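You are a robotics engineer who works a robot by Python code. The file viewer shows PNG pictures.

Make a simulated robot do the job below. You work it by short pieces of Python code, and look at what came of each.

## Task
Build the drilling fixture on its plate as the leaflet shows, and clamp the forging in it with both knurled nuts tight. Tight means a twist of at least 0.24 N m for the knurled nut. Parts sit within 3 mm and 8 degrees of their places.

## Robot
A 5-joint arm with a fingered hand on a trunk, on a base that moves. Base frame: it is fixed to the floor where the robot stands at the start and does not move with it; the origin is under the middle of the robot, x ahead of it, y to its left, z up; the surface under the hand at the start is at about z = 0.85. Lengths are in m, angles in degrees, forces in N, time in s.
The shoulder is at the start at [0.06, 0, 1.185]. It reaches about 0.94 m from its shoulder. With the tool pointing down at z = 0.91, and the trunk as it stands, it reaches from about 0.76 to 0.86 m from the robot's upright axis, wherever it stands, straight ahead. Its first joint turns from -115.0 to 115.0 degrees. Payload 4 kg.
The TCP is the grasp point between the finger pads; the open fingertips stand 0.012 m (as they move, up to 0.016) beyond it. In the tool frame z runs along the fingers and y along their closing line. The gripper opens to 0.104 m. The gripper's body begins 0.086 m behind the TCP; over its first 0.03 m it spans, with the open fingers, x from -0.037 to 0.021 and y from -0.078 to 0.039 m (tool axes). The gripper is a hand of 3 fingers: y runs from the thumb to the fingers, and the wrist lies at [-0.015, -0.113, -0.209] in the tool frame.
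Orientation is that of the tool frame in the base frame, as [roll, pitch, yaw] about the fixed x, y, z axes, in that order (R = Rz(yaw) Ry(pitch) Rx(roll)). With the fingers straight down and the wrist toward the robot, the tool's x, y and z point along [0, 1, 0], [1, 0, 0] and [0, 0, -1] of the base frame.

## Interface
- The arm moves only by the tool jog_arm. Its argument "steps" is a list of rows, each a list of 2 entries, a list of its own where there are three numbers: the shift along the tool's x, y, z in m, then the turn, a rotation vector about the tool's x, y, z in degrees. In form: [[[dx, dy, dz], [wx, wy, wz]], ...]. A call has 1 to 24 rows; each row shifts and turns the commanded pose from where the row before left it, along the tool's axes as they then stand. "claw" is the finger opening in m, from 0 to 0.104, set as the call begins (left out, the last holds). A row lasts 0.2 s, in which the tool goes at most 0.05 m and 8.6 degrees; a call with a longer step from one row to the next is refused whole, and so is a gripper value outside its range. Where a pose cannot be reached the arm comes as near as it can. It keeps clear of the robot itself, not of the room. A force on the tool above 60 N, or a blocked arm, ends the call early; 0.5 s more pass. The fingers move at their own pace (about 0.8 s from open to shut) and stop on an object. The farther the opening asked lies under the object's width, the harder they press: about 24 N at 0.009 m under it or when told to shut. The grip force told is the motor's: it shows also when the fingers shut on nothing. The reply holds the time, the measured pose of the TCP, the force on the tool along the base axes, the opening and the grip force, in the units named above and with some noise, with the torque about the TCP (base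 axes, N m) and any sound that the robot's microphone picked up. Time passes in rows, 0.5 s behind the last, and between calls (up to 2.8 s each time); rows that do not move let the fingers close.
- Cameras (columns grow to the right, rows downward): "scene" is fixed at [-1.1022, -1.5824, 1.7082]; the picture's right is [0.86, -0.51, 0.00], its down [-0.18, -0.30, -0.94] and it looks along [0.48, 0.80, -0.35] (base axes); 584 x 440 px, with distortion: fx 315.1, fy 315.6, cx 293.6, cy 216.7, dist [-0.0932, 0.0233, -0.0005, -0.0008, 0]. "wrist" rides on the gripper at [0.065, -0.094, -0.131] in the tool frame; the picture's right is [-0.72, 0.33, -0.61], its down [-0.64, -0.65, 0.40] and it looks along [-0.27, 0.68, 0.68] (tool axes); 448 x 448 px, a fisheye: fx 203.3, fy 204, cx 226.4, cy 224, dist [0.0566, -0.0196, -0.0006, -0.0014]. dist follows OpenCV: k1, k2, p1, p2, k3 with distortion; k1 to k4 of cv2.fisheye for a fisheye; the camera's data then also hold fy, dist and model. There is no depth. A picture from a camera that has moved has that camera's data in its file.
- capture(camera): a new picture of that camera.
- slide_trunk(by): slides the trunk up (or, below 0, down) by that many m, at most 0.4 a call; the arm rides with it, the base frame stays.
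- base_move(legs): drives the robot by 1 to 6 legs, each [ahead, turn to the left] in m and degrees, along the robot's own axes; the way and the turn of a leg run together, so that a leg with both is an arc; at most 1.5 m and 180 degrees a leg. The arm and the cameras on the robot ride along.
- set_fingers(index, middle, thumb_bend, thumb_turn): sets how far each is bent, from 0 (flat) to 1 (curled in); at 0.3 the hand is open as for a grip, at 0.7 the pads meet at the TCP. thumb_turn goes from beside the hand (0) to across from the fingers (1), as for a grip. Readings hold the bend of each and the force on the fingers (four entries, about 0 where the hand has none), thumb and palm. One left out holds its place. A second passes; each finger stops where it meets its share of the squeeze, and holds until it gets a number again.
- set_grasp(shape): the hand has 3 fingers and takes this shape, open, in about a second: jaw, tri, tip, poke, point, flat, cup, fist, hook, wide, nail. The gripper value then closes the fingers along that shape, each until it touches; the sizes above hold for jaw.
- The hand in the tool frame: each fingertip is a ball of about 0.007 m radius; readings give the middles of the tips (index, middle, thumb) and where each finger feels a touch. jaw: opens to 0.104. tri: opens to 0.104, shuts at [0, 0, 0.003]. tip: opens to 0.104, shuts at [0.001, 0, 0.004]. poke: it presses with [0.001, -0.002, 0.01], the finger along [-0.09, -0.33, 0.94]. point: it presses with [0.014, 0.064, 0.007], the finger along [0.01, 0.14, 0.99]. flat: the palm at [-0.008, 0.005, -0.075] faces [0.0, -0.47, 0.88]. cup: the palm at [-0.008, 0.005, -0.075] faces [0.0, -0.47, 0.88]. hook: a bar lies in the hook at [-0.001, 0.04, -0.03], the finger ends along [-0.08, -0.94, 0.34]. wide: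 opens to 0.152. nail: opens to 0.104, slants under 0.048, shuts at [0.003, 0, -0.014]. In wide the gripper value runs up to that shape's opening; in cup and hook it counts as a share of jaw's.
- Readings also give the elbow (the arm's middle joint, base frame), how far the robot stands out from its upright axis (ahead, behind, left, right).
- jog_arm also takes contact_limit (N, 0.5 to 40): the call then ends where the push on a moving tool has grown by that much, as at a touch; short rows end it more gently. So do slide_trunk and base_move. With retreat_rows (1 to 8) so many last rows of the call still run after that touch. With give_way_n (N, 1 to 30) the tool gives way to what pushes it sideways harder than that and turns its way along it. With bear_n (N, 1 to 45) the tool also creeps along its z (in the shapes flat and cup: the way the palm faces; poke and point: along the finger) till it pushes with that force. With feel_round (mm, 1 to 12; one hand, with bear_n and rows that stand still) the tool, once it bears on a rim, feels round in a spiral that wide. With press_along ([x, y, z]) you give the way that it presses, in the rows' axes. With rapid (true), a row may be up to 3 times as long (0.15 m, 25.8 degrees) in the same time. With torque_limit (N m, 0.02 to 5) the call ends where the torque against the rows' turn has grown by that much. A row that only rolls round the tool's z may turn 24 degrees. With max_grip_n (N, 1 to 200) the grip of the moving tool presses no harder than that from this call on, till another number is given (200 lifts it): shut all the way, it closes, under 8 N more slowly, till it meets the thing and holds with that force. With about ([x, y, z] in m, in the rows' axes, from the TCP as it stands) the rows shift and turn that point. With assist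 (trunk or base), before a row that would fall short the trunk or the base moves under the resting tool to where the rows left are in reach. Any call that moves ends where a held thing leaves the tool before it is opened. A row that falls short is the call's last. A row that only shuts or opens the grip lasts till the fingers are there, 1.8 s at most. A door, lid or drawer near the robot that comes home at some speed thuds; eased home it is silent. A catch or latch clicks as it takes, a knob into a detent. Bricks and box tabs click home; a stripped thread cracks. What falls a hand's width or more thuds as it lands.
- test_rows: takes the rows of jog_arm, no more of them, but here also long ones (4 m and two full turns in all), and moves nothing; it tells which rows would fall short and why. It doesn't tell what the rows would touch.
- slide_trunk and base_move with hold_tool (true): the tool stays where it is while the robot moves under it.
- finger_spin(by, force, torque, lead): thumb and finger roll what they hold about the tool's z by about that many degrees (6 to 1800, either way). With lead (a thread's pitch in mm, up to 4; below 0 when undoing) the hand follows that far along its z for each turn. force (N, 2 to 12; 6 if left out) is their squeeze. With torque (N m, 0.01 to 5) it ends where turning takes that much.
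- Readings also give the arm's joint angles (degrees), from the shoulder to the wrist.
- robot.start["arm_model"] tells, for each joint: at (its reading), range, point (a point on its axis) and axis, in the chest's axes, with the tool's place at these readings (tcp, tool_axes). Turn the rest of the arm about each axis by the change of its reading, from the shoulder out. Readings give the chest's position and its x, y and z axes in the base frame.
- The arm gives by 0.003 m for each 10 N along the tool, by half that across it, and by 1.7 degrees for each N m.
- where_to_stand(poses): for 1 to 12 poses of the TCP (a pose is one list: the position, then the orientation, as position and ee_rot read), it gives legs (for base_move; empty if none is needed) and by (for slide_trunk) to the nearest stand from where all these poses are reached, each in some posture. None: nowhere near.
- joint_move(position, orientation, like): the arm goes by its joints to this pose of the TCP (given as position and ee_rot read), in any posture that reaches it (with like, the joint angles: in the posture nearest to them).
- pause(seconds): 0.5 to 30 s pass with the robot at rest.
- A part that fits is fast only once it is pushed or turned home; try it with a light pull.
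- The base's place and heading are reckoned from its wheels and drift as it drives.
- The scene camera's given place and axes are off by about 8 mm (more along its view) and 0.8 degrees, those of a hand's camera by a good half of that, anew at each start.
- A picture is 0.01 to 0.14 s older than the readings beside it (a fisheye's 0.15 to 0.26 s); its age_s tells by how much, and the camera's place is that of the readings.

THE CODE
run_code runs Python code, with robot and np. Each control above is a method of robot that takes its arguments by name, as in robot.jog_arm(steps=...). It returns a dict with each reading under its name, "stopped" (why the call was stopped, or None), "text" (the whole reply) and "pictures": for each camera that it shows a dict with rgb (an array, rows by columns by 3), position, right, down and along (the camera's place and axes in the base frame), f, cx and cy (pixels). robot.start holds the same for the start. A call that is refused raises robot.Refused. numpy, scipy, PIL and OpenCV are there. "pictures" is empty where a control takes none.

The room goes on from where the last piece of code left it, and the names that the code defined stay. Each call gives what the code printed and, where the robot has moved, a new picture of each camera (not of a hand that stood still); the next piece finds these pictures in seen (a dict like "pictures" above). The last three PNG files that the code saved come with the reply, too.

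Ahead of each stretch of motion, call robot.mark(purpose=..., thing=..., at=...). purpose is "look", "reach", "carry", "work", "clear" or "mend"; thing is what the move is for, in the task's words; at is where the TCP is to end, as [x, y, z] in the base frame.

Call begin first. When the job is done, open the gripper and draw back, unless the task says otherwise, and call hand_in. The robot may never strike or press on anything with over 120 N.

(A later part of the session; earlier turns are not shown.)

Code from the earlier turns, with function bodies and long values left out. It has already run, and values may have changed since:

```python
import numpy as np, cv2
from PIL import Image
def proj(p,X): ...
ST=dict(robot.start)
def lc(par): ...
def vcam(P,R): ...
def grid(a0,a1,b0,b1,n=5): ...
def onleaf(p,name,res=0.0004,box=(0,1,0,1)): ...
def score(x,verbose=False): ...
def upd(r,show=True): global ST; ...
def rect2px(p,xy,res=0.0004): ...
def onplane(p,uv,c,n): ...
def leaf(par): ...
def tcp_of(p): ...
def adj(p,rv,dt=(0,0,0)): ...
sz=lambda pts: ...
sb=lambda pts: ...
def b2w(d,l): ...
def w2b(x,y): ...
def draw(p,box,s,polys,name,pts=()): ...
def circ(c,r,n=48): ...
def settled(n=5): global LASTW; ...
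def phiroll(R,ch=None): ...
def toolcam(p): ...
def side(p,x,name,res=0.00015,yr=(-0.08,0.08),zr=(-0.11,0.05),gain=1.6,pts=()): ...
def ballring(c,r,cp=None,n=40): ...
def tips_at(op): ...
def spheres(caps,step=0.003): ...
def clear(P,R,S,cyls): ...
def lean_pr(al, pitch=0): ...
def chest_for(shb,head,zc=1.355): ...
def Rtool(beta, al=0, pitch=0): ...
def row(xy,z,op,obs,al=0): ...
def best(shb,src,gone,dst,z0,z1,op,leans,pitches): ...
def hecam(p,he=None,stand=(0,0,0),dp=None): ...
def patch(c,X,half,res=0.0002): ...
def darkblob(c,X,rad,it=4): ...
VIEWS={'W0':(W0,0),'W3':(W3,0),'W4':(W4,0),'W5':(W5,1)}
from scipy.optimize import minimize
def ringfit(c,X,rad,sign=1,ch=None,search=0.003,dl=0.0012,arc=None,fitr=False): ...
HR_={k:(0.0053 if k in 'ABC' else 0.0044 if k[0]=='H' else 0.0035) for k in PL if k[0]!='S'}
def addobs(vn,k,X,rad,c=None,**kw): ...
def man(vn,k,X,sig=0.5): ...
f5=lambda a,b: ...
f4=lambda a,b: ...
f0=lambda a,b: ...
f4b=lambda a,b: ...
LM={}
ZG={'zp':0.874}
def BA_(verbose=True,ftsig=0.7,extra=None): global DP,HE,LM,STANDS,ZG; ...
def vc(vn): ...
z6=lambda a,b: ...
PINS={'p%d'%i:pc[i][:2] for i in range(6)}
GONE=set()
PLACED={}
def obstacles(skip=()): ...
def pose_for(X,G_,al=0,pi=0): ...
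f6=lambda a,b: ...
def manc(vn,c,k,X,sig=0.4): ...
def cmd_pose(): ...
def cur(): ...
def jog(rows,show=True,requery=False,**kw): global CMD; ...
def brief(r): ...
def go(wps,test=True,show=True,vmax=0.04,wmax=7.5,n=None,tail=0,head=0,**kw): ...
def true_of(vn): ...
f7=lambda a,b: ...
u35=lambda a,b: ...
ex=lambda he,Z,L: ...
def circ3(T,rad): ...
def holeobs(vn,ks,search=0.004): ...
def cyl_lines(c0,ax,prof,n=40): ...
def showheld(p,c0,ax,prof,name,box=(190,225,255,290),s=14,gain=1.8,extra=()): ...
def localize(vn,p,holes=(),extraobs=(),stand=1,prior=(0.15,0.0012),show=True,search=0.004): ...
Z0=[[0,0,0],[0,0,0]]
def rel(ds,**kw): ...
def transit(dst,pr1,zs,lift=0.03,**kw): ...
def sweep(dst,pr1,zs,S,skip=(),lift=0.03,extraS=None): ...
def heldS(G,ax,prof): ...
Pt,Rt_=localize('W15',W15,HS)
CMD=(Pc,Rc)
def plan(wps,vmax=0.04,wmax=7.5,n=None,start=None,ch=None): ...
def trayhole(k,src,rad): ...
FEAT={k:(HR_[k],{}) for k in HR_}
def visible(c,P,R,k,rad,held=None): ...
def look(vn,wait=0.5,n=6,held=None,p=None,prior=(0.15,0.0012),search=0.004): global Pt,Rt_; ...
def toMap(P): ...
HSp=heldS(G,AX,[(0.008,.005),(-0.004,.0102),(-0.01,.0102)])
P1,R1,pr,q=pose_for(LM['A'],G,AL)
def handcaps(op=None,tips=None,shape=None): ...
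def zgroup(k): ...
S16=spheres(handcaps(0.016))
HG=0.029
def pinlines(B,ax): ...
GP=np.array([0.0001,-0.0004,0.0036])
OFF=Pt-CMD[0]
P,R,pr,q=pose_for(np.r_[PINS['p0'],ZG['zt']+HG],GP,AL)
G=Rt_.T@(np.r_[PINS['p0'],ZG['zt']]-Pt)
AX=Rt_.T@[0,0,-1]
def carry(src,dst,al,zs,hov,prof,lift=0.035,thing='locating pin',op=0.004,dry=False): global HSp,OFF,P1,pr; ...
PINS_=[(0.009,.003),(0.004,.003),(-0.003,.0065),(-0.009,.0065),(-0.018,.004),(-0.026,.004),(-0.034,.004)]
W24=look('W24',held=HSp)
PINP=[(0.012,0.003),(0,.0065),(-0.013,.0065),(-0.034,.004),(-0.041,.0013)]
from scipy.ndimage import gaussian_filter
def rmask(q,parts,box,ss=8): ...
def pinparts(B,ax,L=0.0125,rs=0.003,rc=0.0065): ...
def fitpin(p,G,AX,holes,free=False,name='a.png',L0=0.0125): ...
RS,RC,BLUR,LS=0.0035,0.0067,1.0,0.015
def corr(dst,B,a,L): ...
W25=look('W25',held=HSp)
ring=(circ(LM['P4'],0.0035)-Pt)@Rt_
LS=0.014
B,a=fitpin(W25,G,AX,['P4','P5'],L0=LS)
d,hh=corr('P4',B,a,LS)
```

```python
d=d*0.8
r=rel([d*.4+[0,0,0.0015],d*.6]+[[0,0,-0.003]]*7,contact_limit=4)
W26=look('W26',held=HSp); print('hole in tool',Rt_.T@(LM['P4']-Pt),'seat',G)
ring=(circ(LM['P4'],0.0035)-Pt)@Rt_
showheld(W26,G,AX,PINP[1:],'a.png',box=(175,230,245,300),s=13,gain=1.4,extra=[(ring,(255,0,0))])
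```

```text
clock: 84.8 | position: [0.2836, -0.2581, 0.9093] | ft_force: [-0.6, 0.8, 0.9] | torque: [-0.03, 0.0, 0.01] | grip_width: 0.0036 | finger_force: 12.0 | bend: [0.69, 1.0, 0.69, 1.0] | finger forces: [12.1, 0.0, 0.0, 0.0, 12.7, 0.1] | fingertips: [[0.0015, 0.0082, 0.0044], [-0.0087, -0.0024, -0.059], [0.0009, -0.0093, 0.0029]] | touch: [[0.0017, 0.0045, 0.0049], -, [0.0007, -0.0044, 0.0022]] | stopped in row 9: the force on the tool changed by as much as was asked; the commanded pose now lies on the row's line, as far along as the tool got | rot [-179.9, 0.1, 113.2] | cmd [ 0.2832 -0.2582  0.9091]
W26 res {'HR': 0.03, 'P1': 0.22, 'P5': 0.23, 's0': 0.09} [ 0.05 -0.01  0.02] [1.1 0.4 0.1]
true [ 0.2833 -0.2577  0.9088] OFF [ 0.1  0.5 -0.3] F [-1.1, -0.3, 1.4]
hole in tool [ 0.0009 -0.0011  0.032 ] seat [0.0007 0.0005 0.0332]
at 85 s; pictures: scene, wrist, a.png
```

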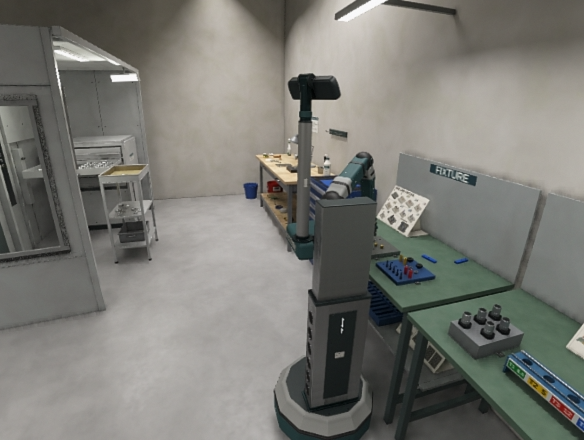

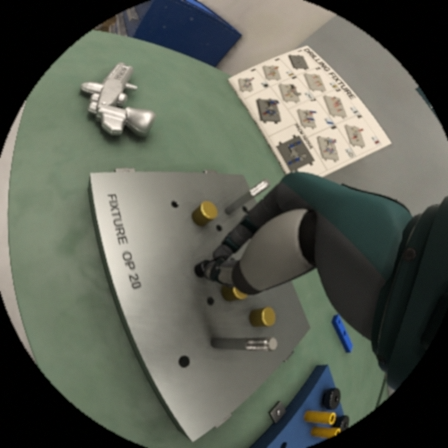

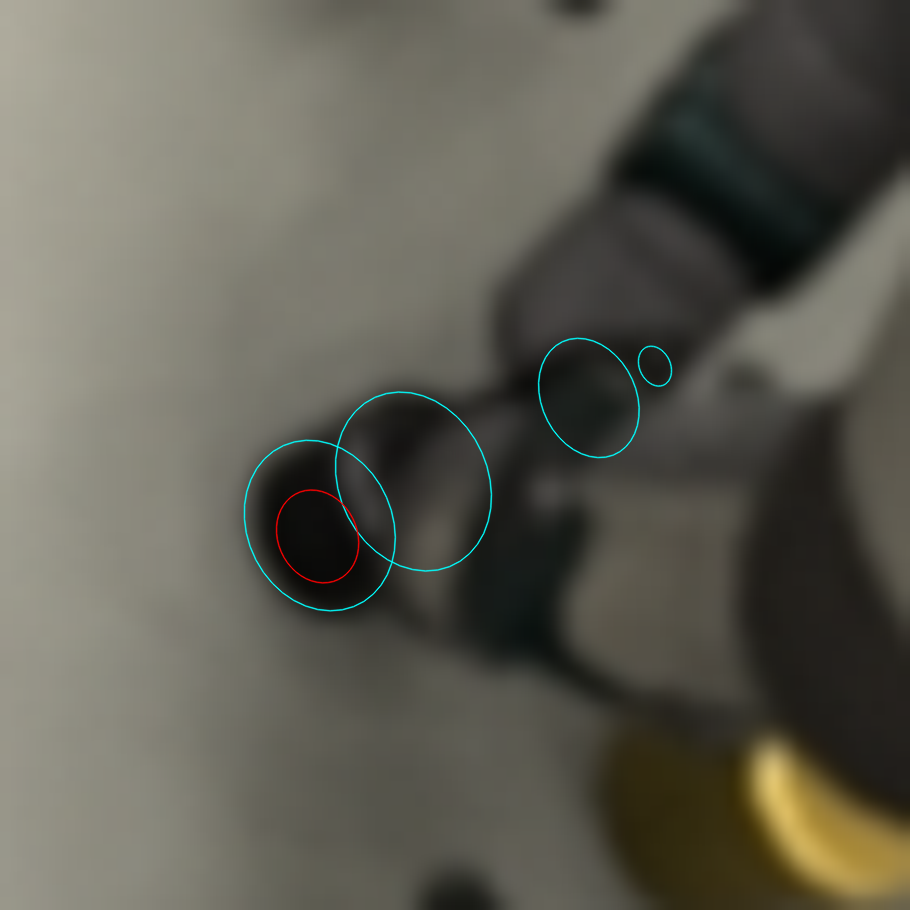

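```python
OFFT=np.array([-0.0009,-0.0009,-0.0008]); OFFP=np.array([0.0002,0.0004,-0.0008])
def placed_pin(k): PLACED[k]=(0.0045,0.041); FEAT.pop(k,None)
def fetch_pin(src,prev,al,vn,zs=0.975):
    global OFF,G,AX,P,pr
    OFF=OFFT.copy(); P,R,pr,q=pose_for(np.r_[PINS[src],ZG['zt']+HG],GP,al); pre=P+[0,0,0.018]
    s=sweep(pre,pr,zs,S16,[prev,src],lift=0.05); print('sweep',s); assert s[0]>1.5
    robot.mark(purpose='clear',thing='locating pin',at=(Pt+[0,0,0.05]).tolist())
    rel([[0,0,0],[0,0,0.001]],claw=0.018,show=False)
    robot.mark(purpose='reach',thing='locating pin',at=P.tolist())
    transit(pre,pr,zs,lift=0.05,show=False)
    look(vn+'a'); print('err',pre-Pt); assert np.linalg.norm((pre-Pt)[:2])<0.0045
    OFF=0.3*(Pt-CMD[0])+0.7*OFFT
    go([np.r_[P,pr]],vmax=0.007,tail=1,show=False)
    jog([Z0]*3,claw=0.0,max_grip_n=12)
    p=look(vn+'b',wait=0); G=Rt_.T@(np.r_[PINS[src],ZG['zt']]-Pt); AX=Rt_.T@[0,0,-1]; print('shoulder in tool',G,AX,'grip point',G-AX*(G[2]-0.0036)/AX[2])
    t=ST['touch']; assert ST['finger forces'][0]>6 and ST['finger forces'][4]>6 and abs(t[0][1]-t[2][1])>0.004
    return p
def hover_pin(src,dst,al,vn,zs=1.0):
    global B,a,ring
    carry(src,dst,al,zs,0.020,PINS_); trayhole('tq'+src[1],'q'+src[1],0.0036); FEAT.pop(dst,None)
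    p=look(vn,held=HSp); B,a=fitpin(p,G,AX,[k for k in HR_ if k not in PLACED],L0=LS,name='b.png'); corr(dst,B,a,LS)
    showheld(p,B,a,[(LS,0.003)]+PINP[1:],'a.png',box=(175,230,245,300),s=13,gain=1.4,extra=[((circ(LM[dst],0.0035)-Pt)@Rt_,(255,0,0))])
placed_pin('P4')
fetch_pin('p1','P4',0,'p1')
hover_pin('p1','P1',0,'P1a')
```

```text
sweep (np.float64(21.7), 'SRt', 15)
p1a res {'HL': 0.07, 'HR': 0.21, 'P2': 0.09, 'P5': 0.01, 'P6': 0.03, 's0': 0.11, 'h1': 0.09, 'tr0': 0.33, 'tq0': 0.33} [ 0.02 -0.06  0.04] [-1.1 -0.8 -0. ]
true [ 0.1657 -0.5197  0.9222] OFF [-1.1 -0.6 -0.7] F [0.3, -0.8, -0.2]
err [ 0.0002 -0.0003 -0.0001]
clock: 93.2 | position: [0.1667, -0.5207, 0.9042] | ft_force: [-0.2, 0.4, -0.4] | mean force: [0.24, -0.03, 0.02] | torque: [-0.05, 0.0, -0.02] | grip_width: 0.0028 | finger_force: 11.7 | bend: [0.68, 0.98, 0.68, 1.0] | finger forces: [11.6, 0.1, 0.0, 0.0, 11.7, 0.0] | fingertips: [[0.001, 0.0079, 0.0037], [-0.0082, -0.0029, -0.0553], [0.0002, -0.0102, 0.0032]] | touch: [[0.0019, 0.0023, 0.0037], -, [0.0, -0.0038, 0.003]] | rot [-179.9, 0.1, 83.9] | cmd [ 0.1668 -0.5192  0.9048]
p1b res {'HL': 0.05, 'HR': 0.12, 'P2': 0.04, 'P5': 0.08, 'P6': 0.05, 's0': 0.14, 'tr0': 0.28, 'tq0': 0.47} [ 0.07 -0.05  0.02] [ 0.1  0.2 -1.1]
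true [ 0.1668 -0.52    0.9044] OFF [-0.  -0.8 -0.4] F [-0.2, 0.4, -0.4]
shoulder in tool [ 0.0001 -0.0012  0.033 ] [0.0036 0.0025 1.    ] grip point [-0.     -0.0013  0.0036]
sweep (np.float64(14.3), 'A', 59)
clock: 96.9 | position: [0.2991, -0.1843, 0.9313] | ft_force: [0.2, 0.5, -0.7] | torque: [0.02, 0.03, -0.03] | grip_width: 0.0026 | finger_force: 11.5 | bend: [0.69, 1.0, 0.69, 1.0] | finger forces: [11.0, 0.1, 0.1, 0.0, 11.0, 0.0] | fingertips: [[0.001, 0.0079, 0.0037], [-0.0079, -0.0022, -0.0589], [0.0002, -0.0102, 0.0032]] | touch: [[0.0008, 0.0034, 0.0043], -, [0.0005, -0.0043, 0.0032]] | rot [-179.9, -0.1, 118.8] | cmd [ 0.3007 -0.1871  0.931 ]
P1a res {'HR': 0.05, 'P2': 0.06, 'P3': 0.05, 'P5': 0.13, 'P6': 0.04} [0.01 0.02 0.02] [-0.5  0.1 -0.6]
true [ 0.2997 -0.1848  0.9309] OFF [-1.   2.3 -0.1] F [0.9, 0.1, 0.2]
pin fit [-0.84  0.59] rms 4.73
end above plate 7.2 mm, shift [-0.7 -1.6]
at 97 s; pictures: scene, wrist, b.png, a.png
```

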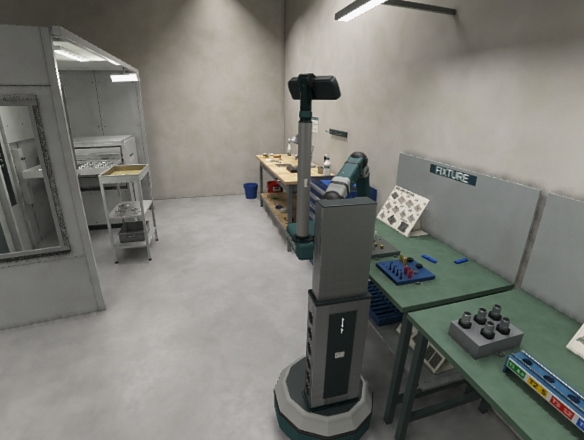

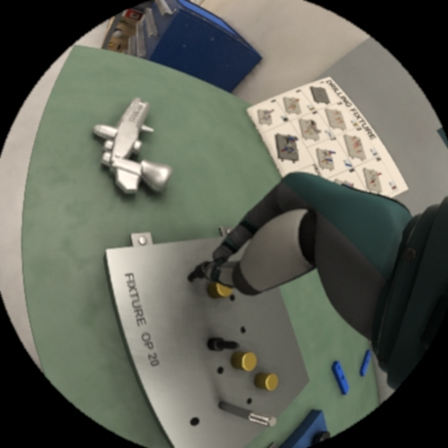

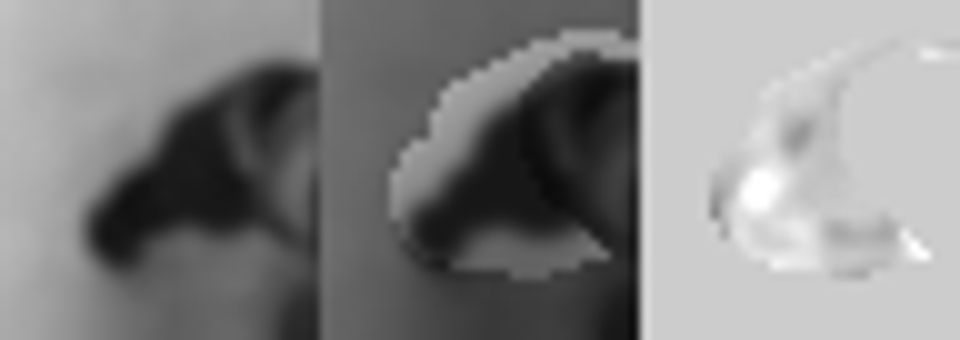

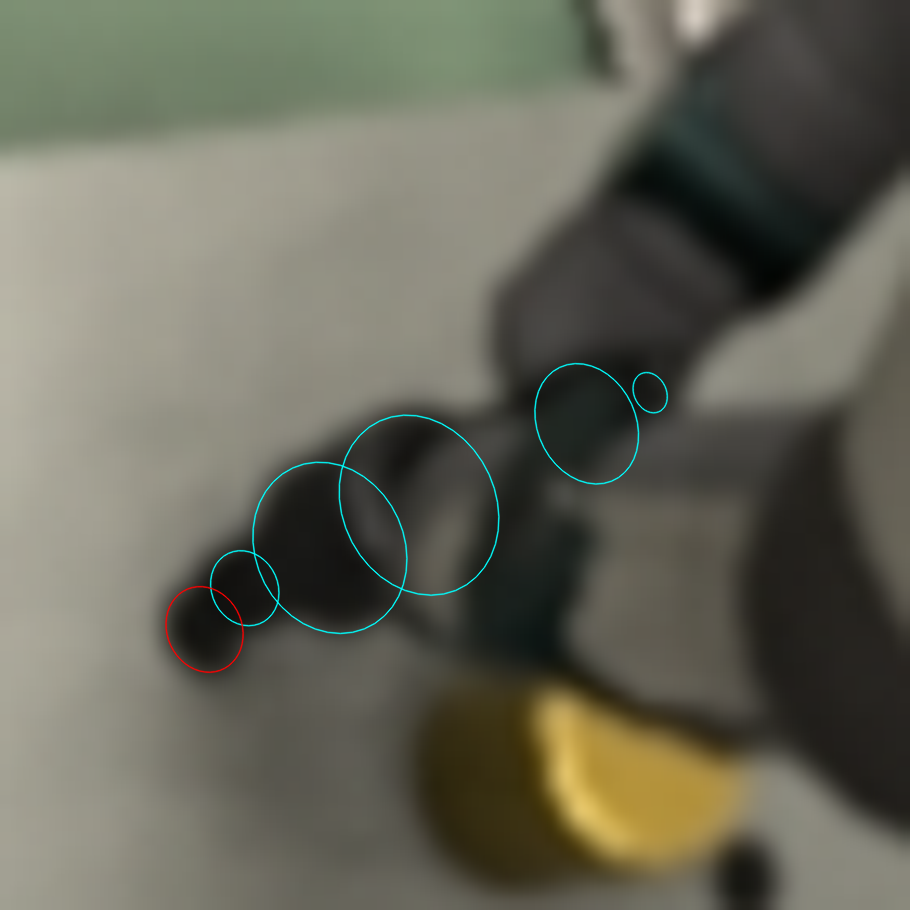

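```python
LS=0.0162
def insert_pin(dst,vn,p,lim=5,wt=0.15):
    global B,a
    B,a=fitpin(p,G,AX,[k for k in HR_ if k not in PLACED],L0=LS,name='b.png'); d,hh=corr(dst,B,a,LS)
    d=d+(1-wt)*((Pt-CMD[0])-OFFP)*[1,1,0]; print('command shift',(d*1e3).round(1))
    n=int(np.ceil((hh+LS+0.004)/0.003))
    rel([d+[0,0,-0.0005],[0,0,-0.001]]+[[0,0,-0.003]]*n,contact_limit=lim)
    return check_pin(dst,vn)
def check_pin(dst,vn):
    p=look(vn,held=HSp); hgt=(Pt+Rt_@B-LM[dst])[2]; print('hole in tool',Rt_.T@(LM[dst]-Pt),'shoulder above plate %.1f mm'%(hgt*1e3))
    showheld(p,B,a,PINP[1:],'a.png',box=(175,230,245,300),s=13,gain=1.4,extra=[((circ(LM[dst],0.0035)-Pt)@Rt_,(255,0,0))]); return hgt
insert_pin('P1','P1b',VIEWS['P1a'][0])
```

```text
pin fit [-1.09  1.02] rms 4.08
end above plate 5.0 mm, shift [-1.6 -1.6]
command shift [-2.6  0.   0. ]
clock: 99.2 | position: [0.2976, -0.1857, 0.9239] | ft_force: [0.8, 0.5, 1.9] | torque: [0.04, 0.01, -0.02] | grip_width: 0.0039 | finger_force: 11.9 | bend: [0.68, 1.0, 0.68, 1.0] | finger forces: [12.2, 0.0, 0.0, 0.1, 12.2, 0.0] | fingertips: [[0.001, 0.0079, 0.0037], [-0.0079, -0.0022, -0.0589], [0.001, -0.0089, 0.0021]] | touch: [[0.0008, 0.0043, 0.0042], -, [0.0017, -0.0036, 0.0029]] | stopped in row 6: the force on the tool changed by as much as was asked; the commanded pose now lies on the row's line, as far along as the tool got | rot [180.0, -0.1, 118.7] | cmd [ 0.2977 -0.1869  0.9232]
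P1b res {'HR': 0.02, 'P3': 0.07, 'P5': 0.1, 'P6': 0.09} [-0.01  0.03  0.01] [-0.8  0.9 -1.1]
true [ 0.2979 -0.1859  0.9234] OFF [0.2 1.  0.2] F [0.5, 0.1, 0.9]
hole in tool [-0.002   0.0004  0.0466] shoulder above plate 13.7 mm
at 100 s; pictures: scene, wrist, b.png, a.png
```

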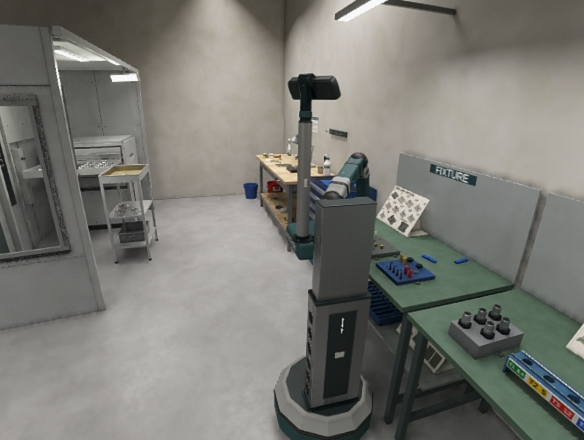

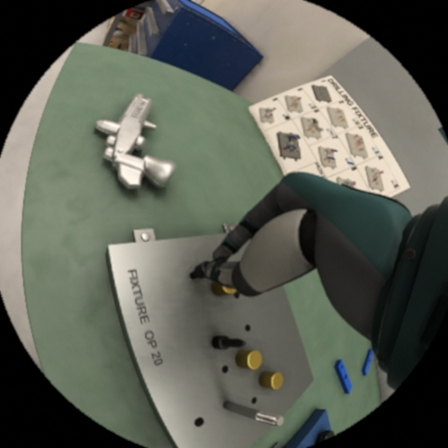

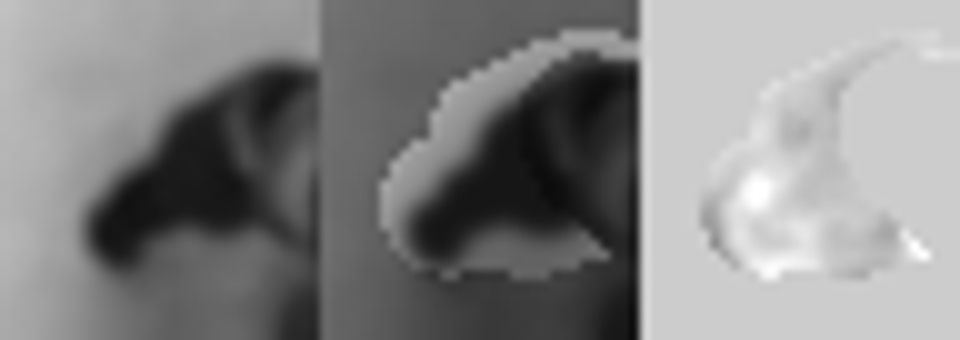

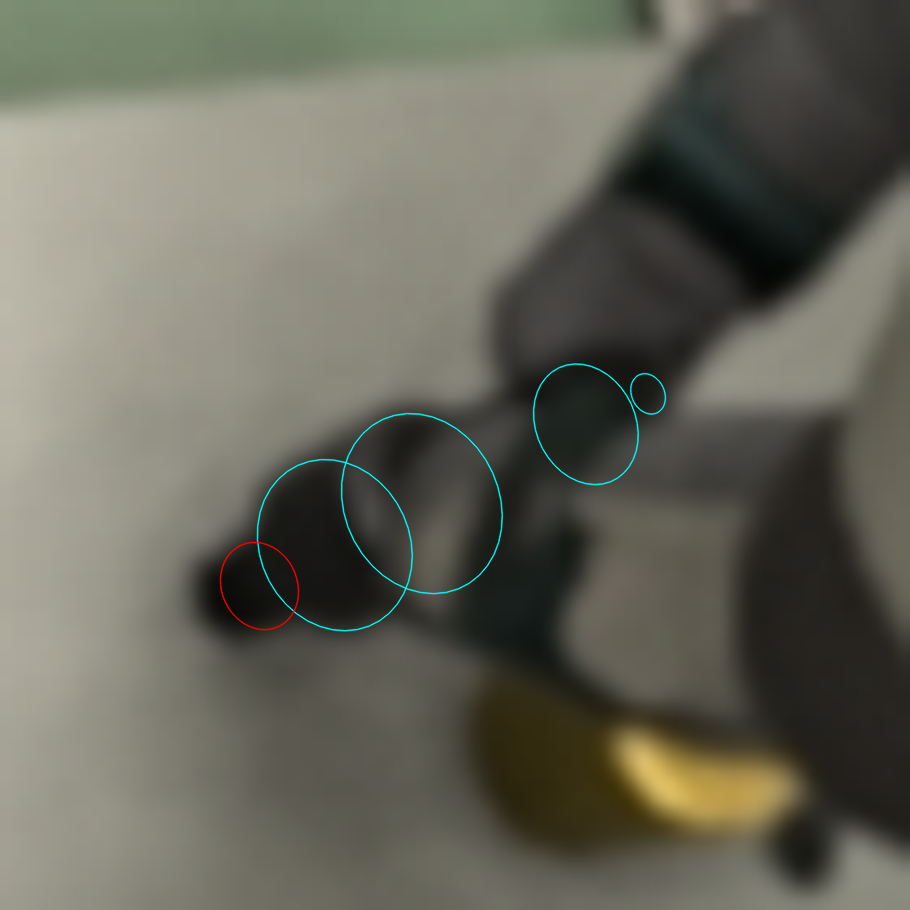

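```python
LS=0.014
d=Rt_@np.array([-0.0012,0.0011,0]); d[2]=0
r=rel([d*.5+[0,0,0.0015],d*.5]+[[0,0,-0.003]]*7,contact_limit=5)
check_pin('P1','P1c')
```

```text
clock: 101.3 | position: [0.3008, -0.187, 0.9239] | ft_force: [-0.1, 0.3, 1.2] | torque: [0.02, -0.02, 0.01] | grip_width: 0.0039 | finger_force: 12.2 | bend: [0.68, 1.0, 0.68, 1.0] | finger forces: [12.1, 0.0, 0.0, 0.0, 12.0, 0.0] | fingertips: [[0.001, 0.0079, 0.0037], [-0.0079, -0.0022, -0.0589], [0.0, -0.0091, 0.0016]] | touch: [[0.0011, 0.0043, 0.0043], -, [0.001, -0.004, 0.0027]] | stopped in row 5: the force on the tool changed by as much as was asked; the commanded pose now lies on the row's line, as far along as the tool got | rot [180.0, 0.0, 118.7] | cmd [ 0.2994 -0.1874  0.9223]
P1c res {'HR': 0.12, 'P3': 0.02, 'P5': 0.05, 'P6': 0.06} [0.02 0.03 0.01] [-0.8  1.1 -0.1]
true [ 0.3001 -0.1871  0.9231] OFF [0.7 0.3 0.9] F [0.1, 0.7, 1.0]
hole in tool [ 0.0002 -0.001   0.0464] shoulder above plate 13.4 mm
at 102 s; pictures: scene, wrist, a.png
```

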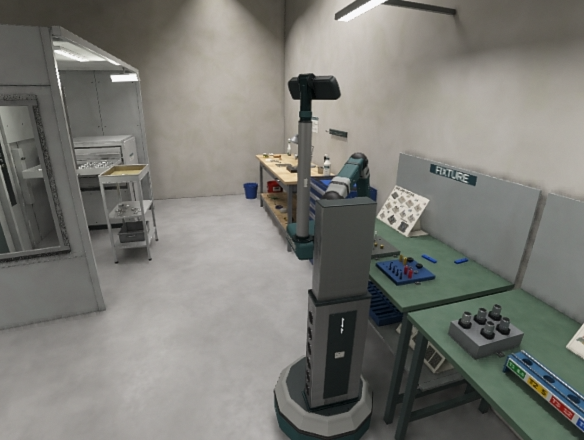

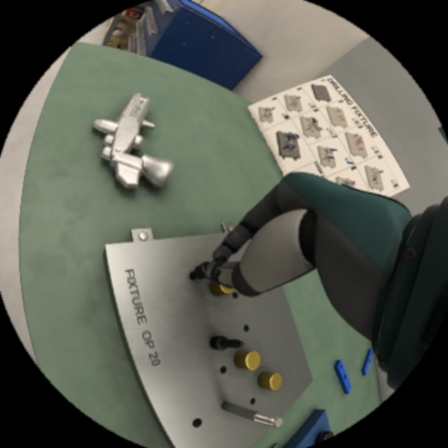

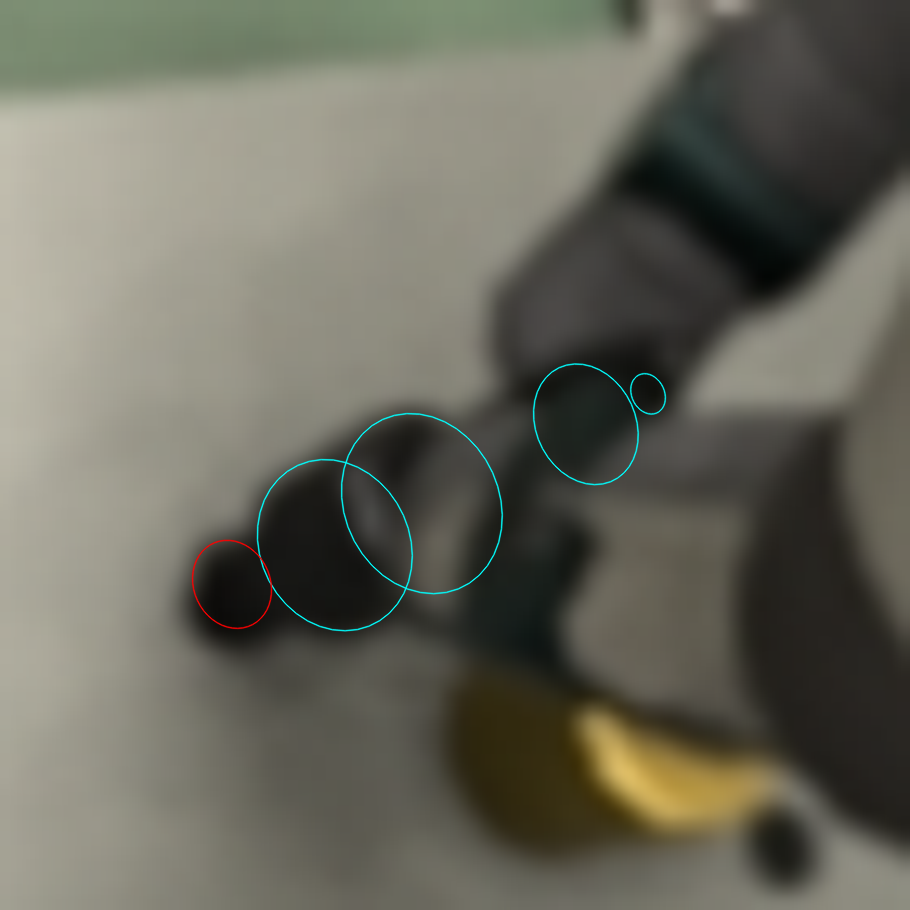

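```python
robot.mark(purpose='work',thing='locating pin',at=P1.tolist())
r=jog([Z0]*10,bear_n=4,feel_round=3)
check_pin('P1','P1d')
```

```text
clock: 118.1 | position: [0.3018, -0.1862, 0.9095] | ft_force: [0.4, -0.9, 1.0] | mean force: [0.0, -0.07, 1.78] | torque: [0.0, 0.02, -0.01] | grip_width: 0.0035 | finger_force: 11.9 | bend: [0.7, 1.0, 0.68, 1.0] | finger forces: [11.5, 0.0, 0.1, 0.1, 11.8, 0.0] | fingertips: [[0.0004, 0.0058, 0.0046], [-0.0079, -0.0022, -0.0589], [0.0001, -0.0105, 0.0032]] | touch: [[0.0017, 0.0014, 0.0032], -, [0.001, -0.0059, 0.002]] | the tool went since the first touch: [0.0022, 0.0021, -0.0143] | stopped in row 10: it sank and bears again, or is held from two sides; the commanded pose is now the measured one | rot [180.0, 0.0, 118.7] | cmd [ 0.3021 -0.1856  0.9094]
P1d res {'HR': 0.08, 'P3': 0.03, 'P5': 0.12, 'P6': 0.07} [ 0.    0.04 -0.01] [-0.7  0.4 -0.8]
true [ 0.3018 -0.1859  0.9088] OFF [-0.3 -0.3 -0.6] F [0.1, -1.3, 1.2]
hole in tool [-0.0001 -0.0032  0.032 ] shoulder above plate -0.9 mm
at 119 s; pictures: scene, wrist, a.png
```

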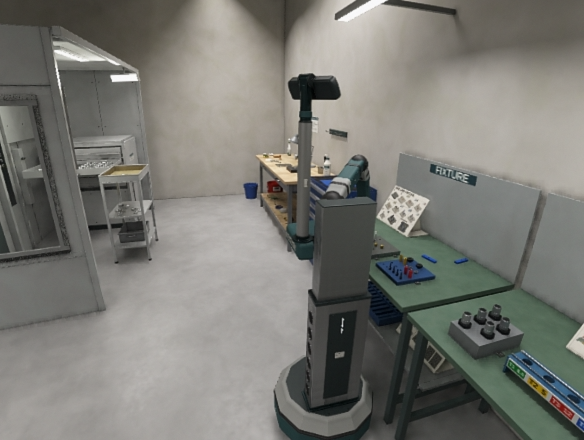

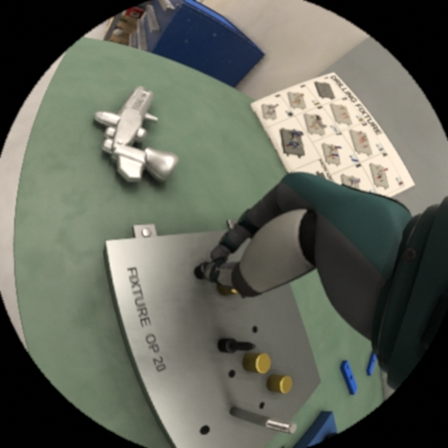

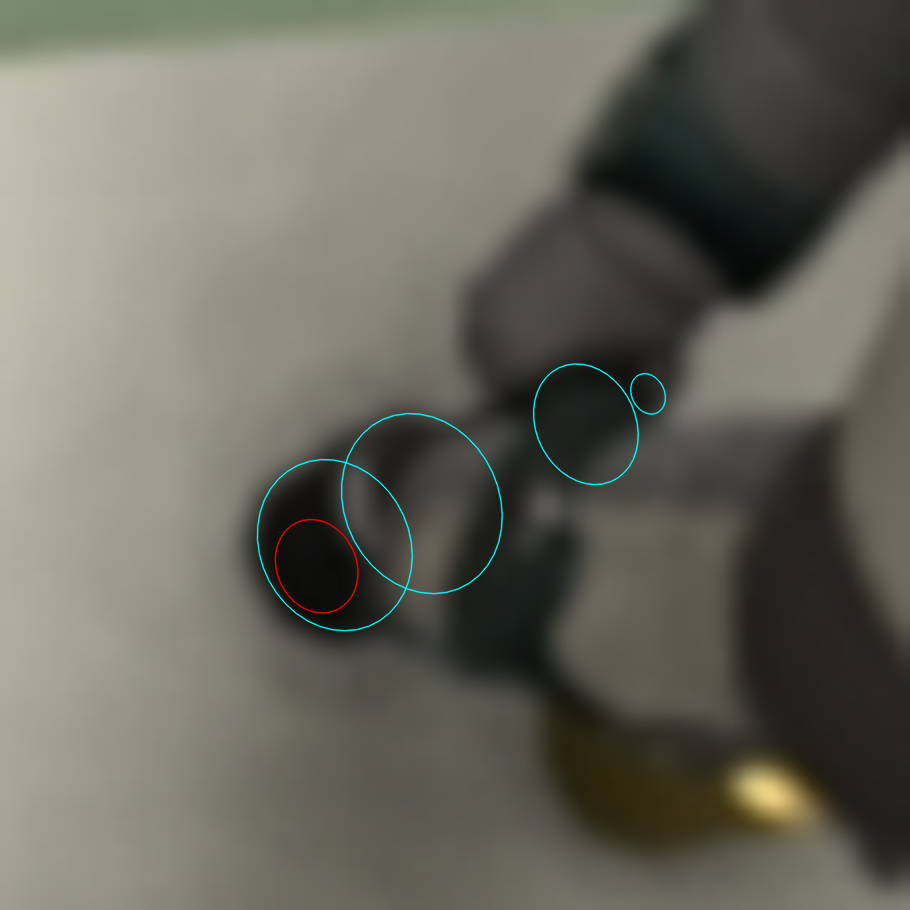

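```python
def fetch_pin(src,prev,al,vn,zs=0.975,pi=0):
    global OFF,G,AX,P,pr
    OFF=OFFT.copy(); P,R,pr,q=pose_for(np.r_[PINS[src],ZG['zt']+HG],GP,al,pi); pre=P+[0,0,0.018]
    s=sweep(pre,pr,zs,S16,[prev,src],lift=0.05); print('sweep',s); assert s[0]>1.5
    robot.mark(purpose='clear',thing='locating pin',at=(Pt+[0,0,0.05]).tolist())
    rel([[0,0,0],[0,0,0.001]],claw=0.018,show=False)
    robot.mark(purpose='reach',thing='locating pin',at=P.tolist())
    transit(pre,pr,zs,lift=0.05,show=False)
    look(vn+'a'); print('err',pre-Pt); assert np.linalg.norm((pre-Pt)[:2])<0.0045
    OFF=0.3*(Pt-CMD[0])+0.7*OFFT
    go([np.r_[P,pr]],vmax=0.007,tail=1,show=False)
    jog([Z0]*3,claw=0.0,max_grip_n=12)
    p=look(vn+'b',wait=0); G=Rt_.T@(np.r_[PINS[src],ZG['zt']]-Pt); AX=Rt_.T@[0,0,-1]; print('shoulder in tool',G,AX,'grip point',G-AX*(G[2]-0.0036)/AX[2])
    t=ST['touch']; assert ST['finger forces'][0]>6 and ST['finger forces'][4]>6 and abs(t[0][1]-t[2][1])>0.004
    return p
def carry(src,dst,al,zs,hov,prof,lift=0.035,thing='locating pin',op=0.004,dry=False,pi=0):
    global HSp,OFF,P1,pr
    GONE.add(src); HSp=heldS(G,AX,prof); OFF=OFFP.copy()
    P1,R1,pr,q=pose_for(LM[dst],G,al,pi); pre=P1+[0,0,hov]
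    s=sweep(pre,pr,zs,spheres(handcaps(op)),[],lift=lift,extraS=HSp); print('sweep',s)
    if dry: return
    assert s[0]>2
    robot.mark(purpose='carry',thing=thing,at=P1.tolist())
    transit(pre,pr,zs,lift=lift)
def hover_pin(src,dst,al,vn,zs=1.0,pi=0,hov=0.032):
    global B,a,ring
    carry(src,dst,al,zs,hov,PINS_,pi=pi); trayhole('tq'+src[1],'q'+src[1],0.0036)
    p=look(vn,held=HSp,n=12); FEAT.pop(dst,None); B,a=fitpin(p,G,AX,[k for k in HR_ if k not in PLACED],L0=LS,name='b.png'); corr(dst,B,a,LS)
    showheld(p,B,a,[(LS,0.003)]+PINP[1:],'a.png',box=(175,230,245,300),s=13,gain=1.4,extra=[((circ(LM[dst],0.0035)-Pt)@Rt_,(255,0,0))])
placed_pin('P1'); PI=-3
fetch_pin('p2','P1',0,'p2',pi=PI)
hover_pin('p2','P3',0,'P3a',pi=PI)
print(fitpin(VIEWS['P3a'][0],G,AX,[k for k in HR_ if k not in PLACED],L0=LS,free=True,name='c.png'))
```

```text
sweep (np.float64(18.8), 'A', 0)
p2a res {'HL': 0.22, 'HR': 0.23, 'P5': 0.13, 'P6': 0.11, 's0': 0.18, 's1': 0.22, 'tr1': 0.06, 'tr0': 0.29, 'tq0': 0.3, 'tq1': 0.44} [ 0.01 -0.02 -0.09] [-0.  -1.4 -0.1]
true [ 0.1575 -0.5522  0.9222] OFF [-1.1 -0.2 -0.7] F [0.0, 0.1, 0.4]
err [ 0.0002 -0.0007 -0.0001]
clock: 126.5 | position: [0.1577, -0.5529, 0.9038] | ft_force: [0.1, 0.0, -0.3] | mean force: [-0.08, -0.16, 0.21] | torque: [0.05, 0.02, 0.03] | grip_width: 0.0022 | finger_force: 11.9 | bend: [0.69, 0.98, 0.69, 1.0] | finger forces: [11.9, 0.1, 0.0, 0.0, 12.0, 0.1] | fingertips: [[0.0012, 0.0079, 0.0036], [-0.0091, -0.004, -0.0554], [-0.001, -0.0088, 0.0033]] | touch: [[0.0023, 0.0046, 0.0035], -, [0.0014, -0.0033, 0.0031]] | rot [177.2, 0.1, 78.8] | cmd [ 0.1586 -0.5522  0.9048]
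p2b res {'P6': 0.1, 's0': 0.02, 's1': 0.2, 'tr1': 0.18, 'tr0': 0.37, 'tq0': 0.24, 'tq1': 0.41} [-0.01 -0.13  0.06] [-0.2  0.9 -0. ]
true [ 0.157  -0.5531  0.9035] OFF [-1.6 -0.9 -1.4] F [0.1, 0.0, -0.3]
shoulder in tool [ 0.0006 -0.0012  0.032 ] [ 0.0058 -0.0504  0.9987] grip point [0.0004 0.0002 0.0036]
sweep (np.float64(19.3), 'p3', 0)
clock: 130.1 | position: [0.3236, -0.2716, 0.9433] | ft_force: [0.2, 0.2, 0.2] | torque: [0.01, -0.02, -0.02] | grip_width: 0.0029 | finger_force: 5.3 | bend: [0.67, 1.0, 0.68, 1.0] | finger forces: [4.8, 0.1, 0.0, 0.0, 5.0, 0.0] | fingertips: [[0.0014, 0.0095, 0.0037], [-0.0084, -0.0041, -0.0572], [0.0011, -0.0094, 0.0024]] | touch: [[0.0021, 0.0034, 0.0041], -, [0.0028, -0.0045, 0.0029]] | rot [176.9, -0.1, 110.2] | cmd [ 0.3248 -0.2715  0.9416]
P3a res {'HL': 0.14, 'HR': 0.04, 'P2': 0.04, 'P3': 0.11, 'P5': 0.15, 'P6': 0.01, 's0': 0.12} [-0.01 -0.03  0.09] [-0.5 -0.4 -0.2]
true [ 0.3237 -0.2716  0.9428] OFF [-1.2 -0.   1.2] F [0.3, -0.1, -0.4]
pin fit [ 0.98 -0.25] rms 5.77
end above plate 20.0 mm, shift [ 2.3 -0.9]
pin fit [ 0.96 -0.18 14.14  3.64  6.49  1.01] rms 5.31
(array([ 0.0015, -0.0014,  0.032 ]), array([ 0.0396, -0.0566,  0.9976]))
at 131 s; pictures: scene, wrist, b.png, a.png, c.png
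```

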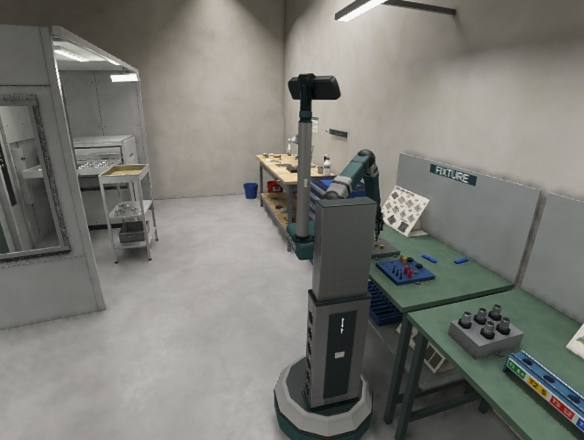

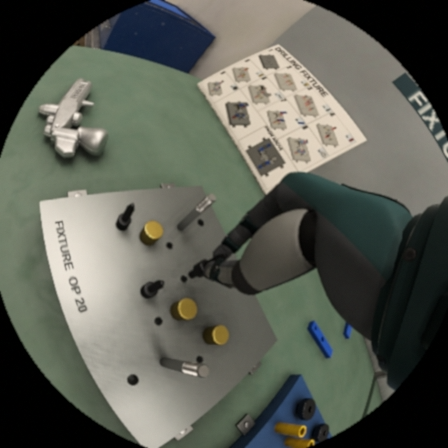

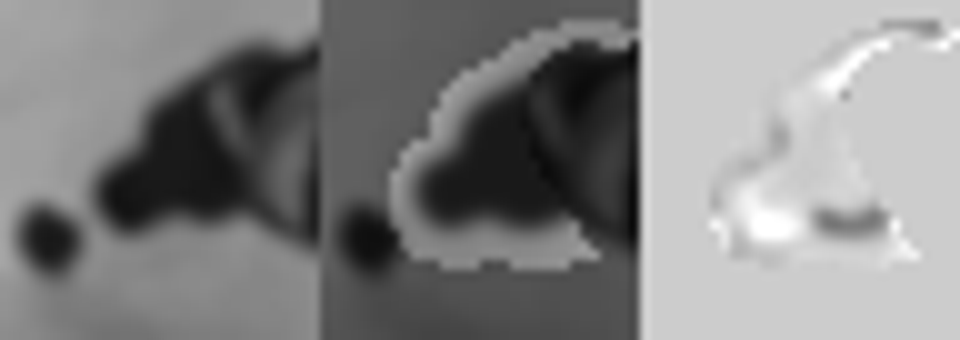

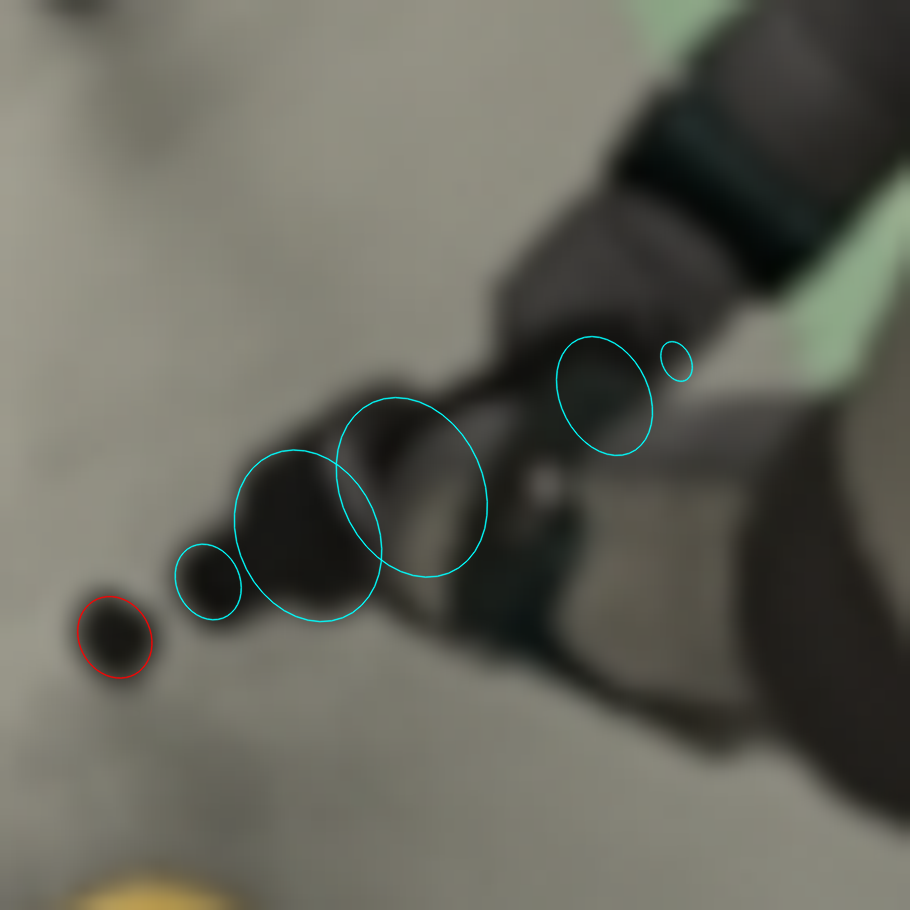

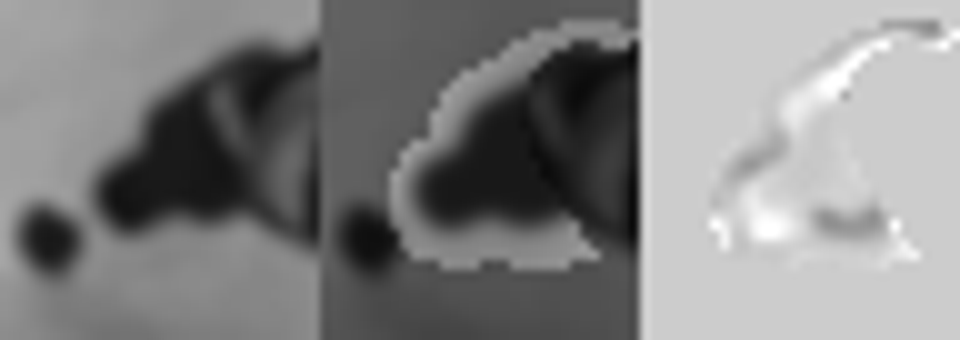

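```python
print(ST['finger_force'],ST['finger forces'],ST['touch'],ST['fingertips'])
def fitpin(p,G,AX,holes,name='b.png',L0=0.014,free=False):
    q=hecam(toolcam(p)); uv=proj(q,G)[0]; E0=G+AX*L0
    box=(int(uv[0])-20,int(uv[1])-16,int(uv[0])+12,int(uv[1])+18); I=p['rgbf'][box[1]:box[3],box[0]:box[2]].mean(2)
    HP_=[(circ(LM[k],HR_[k],24)-Pt)@Rt_ for k in holes]
    S=spheres(handcaps(tips=ST['fingertips'])[:10],0.003); hand=rmask(q,[ballring(s[:3],s[3]+0.0012,q['position'],16) for s in S]+cyl_lines(G,AX,[(-0.012,0.0078)]),box)
    m0=rmask(q,pinparts(G,AX,L0),box); reg=(cv2.dilate((m0>.3).astype(np.uint8),cv2.getStructuringElement(cv2.MORPH_ELLIPSE,(11,11)))>0)&(gaussian_filter(hand,0.8)<0.15)
    yy,xx=np.mgrid[:I.shape[0],:I.shape[1]]; xx=(xx-16)/10; yy=(yy-16)/10; reg&=(xx<0.55)
    def pose(x):
        B=G+np.array([x[0],x[1],0])*1e-3; a=E0+np.array([x[2],x[3],0])*1e-3-B; return B,a/np.linalg.norm(a)
    def res(x,full=False):
        B,a=pose(x); m=gaussian_filter(rmask(q,pinparts(B,a,L0,*((x[4]*1e-3,x[5]*1e-3) if free else (RS,RC)))+HP_,box),x[6] if free else BLUR)
        A=np.stack([m]+[(1-m)*b for b in(np.ones_like(xx),xx,yy,xx*yy,xx*xx,yy*yy)],-1); co=np.linalg.lstsq(A[reg],I[reg],rcond=None)[0]
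        return (A@co) if full else (A[reg]@co-I[reg])
    x=np.r_[0,0,0,0,RS*1e3,RC*1e3,BLUR] if free else np.zeros(4)
    for st in(1.0,0.3):
        x=minimize(lambda x:np.sum(np.sqrt(res(x)**2+9)),x,method='Nelder-Mead',options=dict(initial_simplex=np.r_[[x],x+np.eye(len(x))*st*(.5 if free else 1)],xatol=0.02,fatol=0.05,maxiter=500)).x
    B,a=pose(x); M=res(x,True); print('pin fit',x.round(2),'rms',np.sqrt(np.mean(res(x)**2)).round(2),'end',((B+a*L0)*1e3).round(2))
    Image.fromarray(np.clip(np.c_[I,np.where(reg,M,I*.6),128+3*(M-I)*reg]*1.6,0,255).astype(np.uint8)).resize((3*I.shape[1]*10,I.shape[0]*10),Image.BICUBIC).save(name)
    return B,a
hs=[k for k in HR_ if k not in PLACED]
B,a=fitpin(VIEWS['P3a'][0],G,AX,hs,free=True,name='c.png'); corr('P3',B,a,LS)
B,a=fitpin(VIEWS['P3a'][0],G,AX,hs); corr('P3',B,a,LS)
```

```text
5.4 [4.9, 0.1, 0.0, 0.0, 5.1, 0.0] [[0.002, 0.004, 0.0038], None, [0.0021, -0.004, 0.0031]] [[0.0014, 0.0095, 0.0037], [-0.0084, -0.0041, -0.0572], [0.0011, -0.0094, 0.0024]]
pin fit [ 0.96  0.26  1.23 -0.86  3.57  6.53  0.9 ] rms 2.1 end [ 1.9  -2.8  45.87]
end above plate 20.0 mm, shift [ 2.7 -0.5]
pin fit [ 0.85  0.32  1.35 -1.02] rms 2.38 end [ 2.01 -2.96 45.83]
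end above plate 20.1 mm, shift [ 2.9 -0.5]
at 131 s; pictures: c.png, b.png
```

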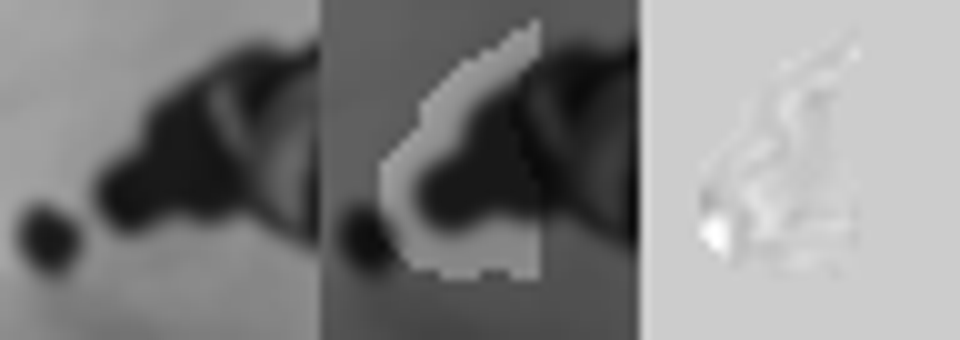

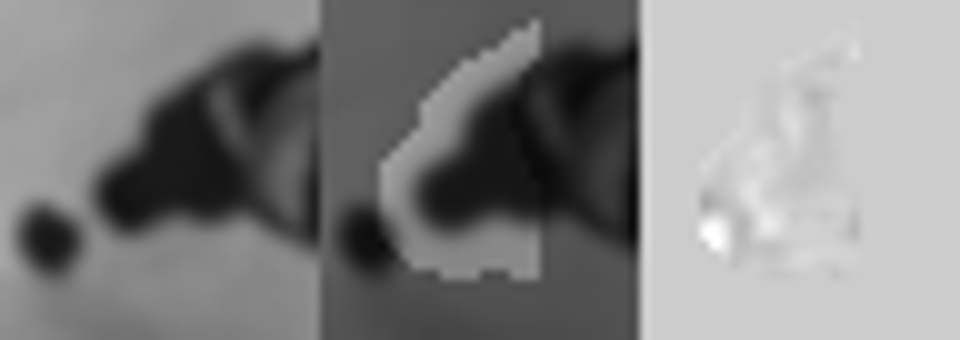

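```python
RS,RC,BLUR,LS=0.00355,0.0065,0.92,0.0143
def insert_pin(dst,vn,p,lim=4.5,wt=0.15):
    global B,a
    B,a=fitpin(p,G,AX,[k for k in HR_ if k not in PLACED],L0=LS,name='b.png'); d,hh=corr(dst,B,a,LS)
    d=d+(1-wt)*((Pt-CMD[0])-OFFP)*[1,1,0]; print('command shift',(d*1e3).round(1))
    n=int(np.ceil((hh+LS+0.002)/0.004))
    rel([d*.6+[0,0,-0.002],d*.4+[0,0,-0.003]]+[[0,0,-0.004]]*n,contact_limit=lim)
    return check_pin(dst,vn)
r=jog([Z0]*2,claw=0.0,max_grip_n=13)
p=look('P3a',held=HSp,n=12,wait=0)
if ST['finger_force']>9: insert_pin('P3','P3b',p)
```

```text
clock: 131.0 | position: [0.3235, -0.2717, 0.9435] | ft_force: [0.4, -0.3, -0.1] | mean force: [-0.27, -0.47, -0.11] | torque: [-0.03, 0.01, 0.0] | grip_width: 0.0029 | finger_force: 6.4 | bend: [0.67, 1.0, 0.68, 1.0] | finger forces: [4.8, 0.0, 0.0, 0.0, 4.9, 0.1] | fingertips: [[0.0014, 0.0095, 0.0037], [-0.0084, -0.0041, -0.0572], [0.0011, -0.0094, 0.0024]] | touch: [[0.0022, 0.0042, 0.0044], -, [0.0015, -0.0039, 0.0029]] | rot [177.0, -0.2, 110.2] | cmd [ 0.3248 -0.2715  0.9416]
P3a res {'HL': 0.16, 'HR': 0.04, 'P2': 0.05, 'P5': 0.14, 'P6': 0.01, 's0': 0.12} [-0.01 -0.02  0.09] [-0.5 -0.3 -0.2]
true [ 0.3237 -0.2715  0.9428] OFF [-1.2 -0.   1.2] F [0.4, -0.3, -0.1]
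at 131 s; pictures: scene, wrist
```

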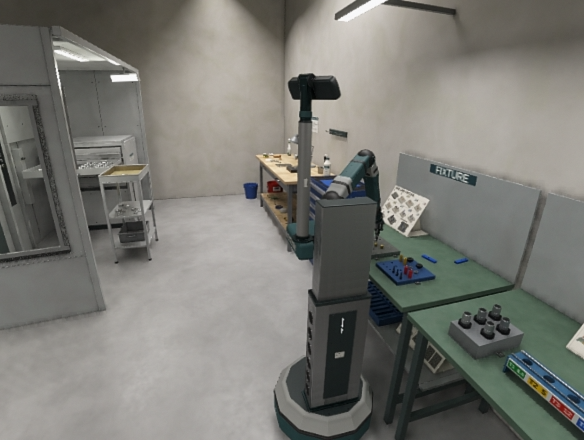

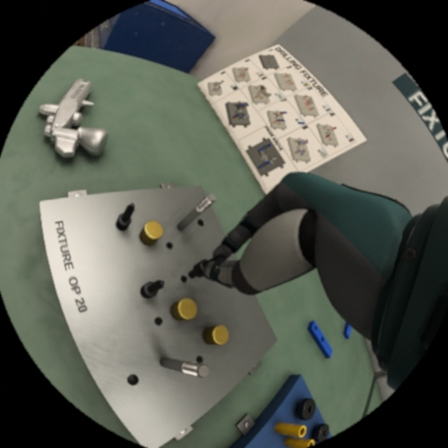

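```python
insert_pin('P3','P3b',p,lim=3)
```

```text
pin fit [ 0.98  0.27  1.16 -0.69] rms 1.87 end [ 1.83 -2.65 46.19]
end above plate 19.8 mm, shift [ 2.5 -0.5]
command shift [ 1.4 -0.9  0. ]
clock: 133.8 | position: [0.3267, -0.2716, 0.9077] | ft_force: [-0.9, 0.3, -0.8] | torque: [0.0, 0.03, 0.0] | grip_width: 0.0021 | finger_force: 8.1 | bend: [0.69, 1.0, 0.7, 1.0] | finger forces: [7.5, 0.1, 0.1, 0.0, 7.6, 0.0] | fingertips: [[0.0011, 0.0086, 0.0041], [-0.0074, -0.0029, -0.0598], [0.0005, -0.0089, 0.0028]] | touch: [[0.0022, 0.0036, 0.0041], -, [0.0018, -0.0043, 0.0039]] | stopped in row 11: the force on the tool changed by as much as was asked; the commanded pose now lies on the row's line, as far along as the tool got | rot [177.0, -0.1, 110.2] | cmd [ 0.3261 -0.2734  0.9075]
P3b res {'HL': 0.05, 'HR': 0.07, 'P2': 0.09, 'P5': 0.26, 'P6': 0.03} [ 0.01 -0.02 -0.06] [-0.6 -0.8  0.3]
true [ 0.3264 -0.2722  0.9076] OFF [0.3 1.2 0. ] F [-0.4, 0.3, -0.2]
hole in tool [ 0.0021 -0.002   0.0307] shoulder above plate -1.2 mm
at 134 s; pictures: scene, wrist, b.png, a.png
```

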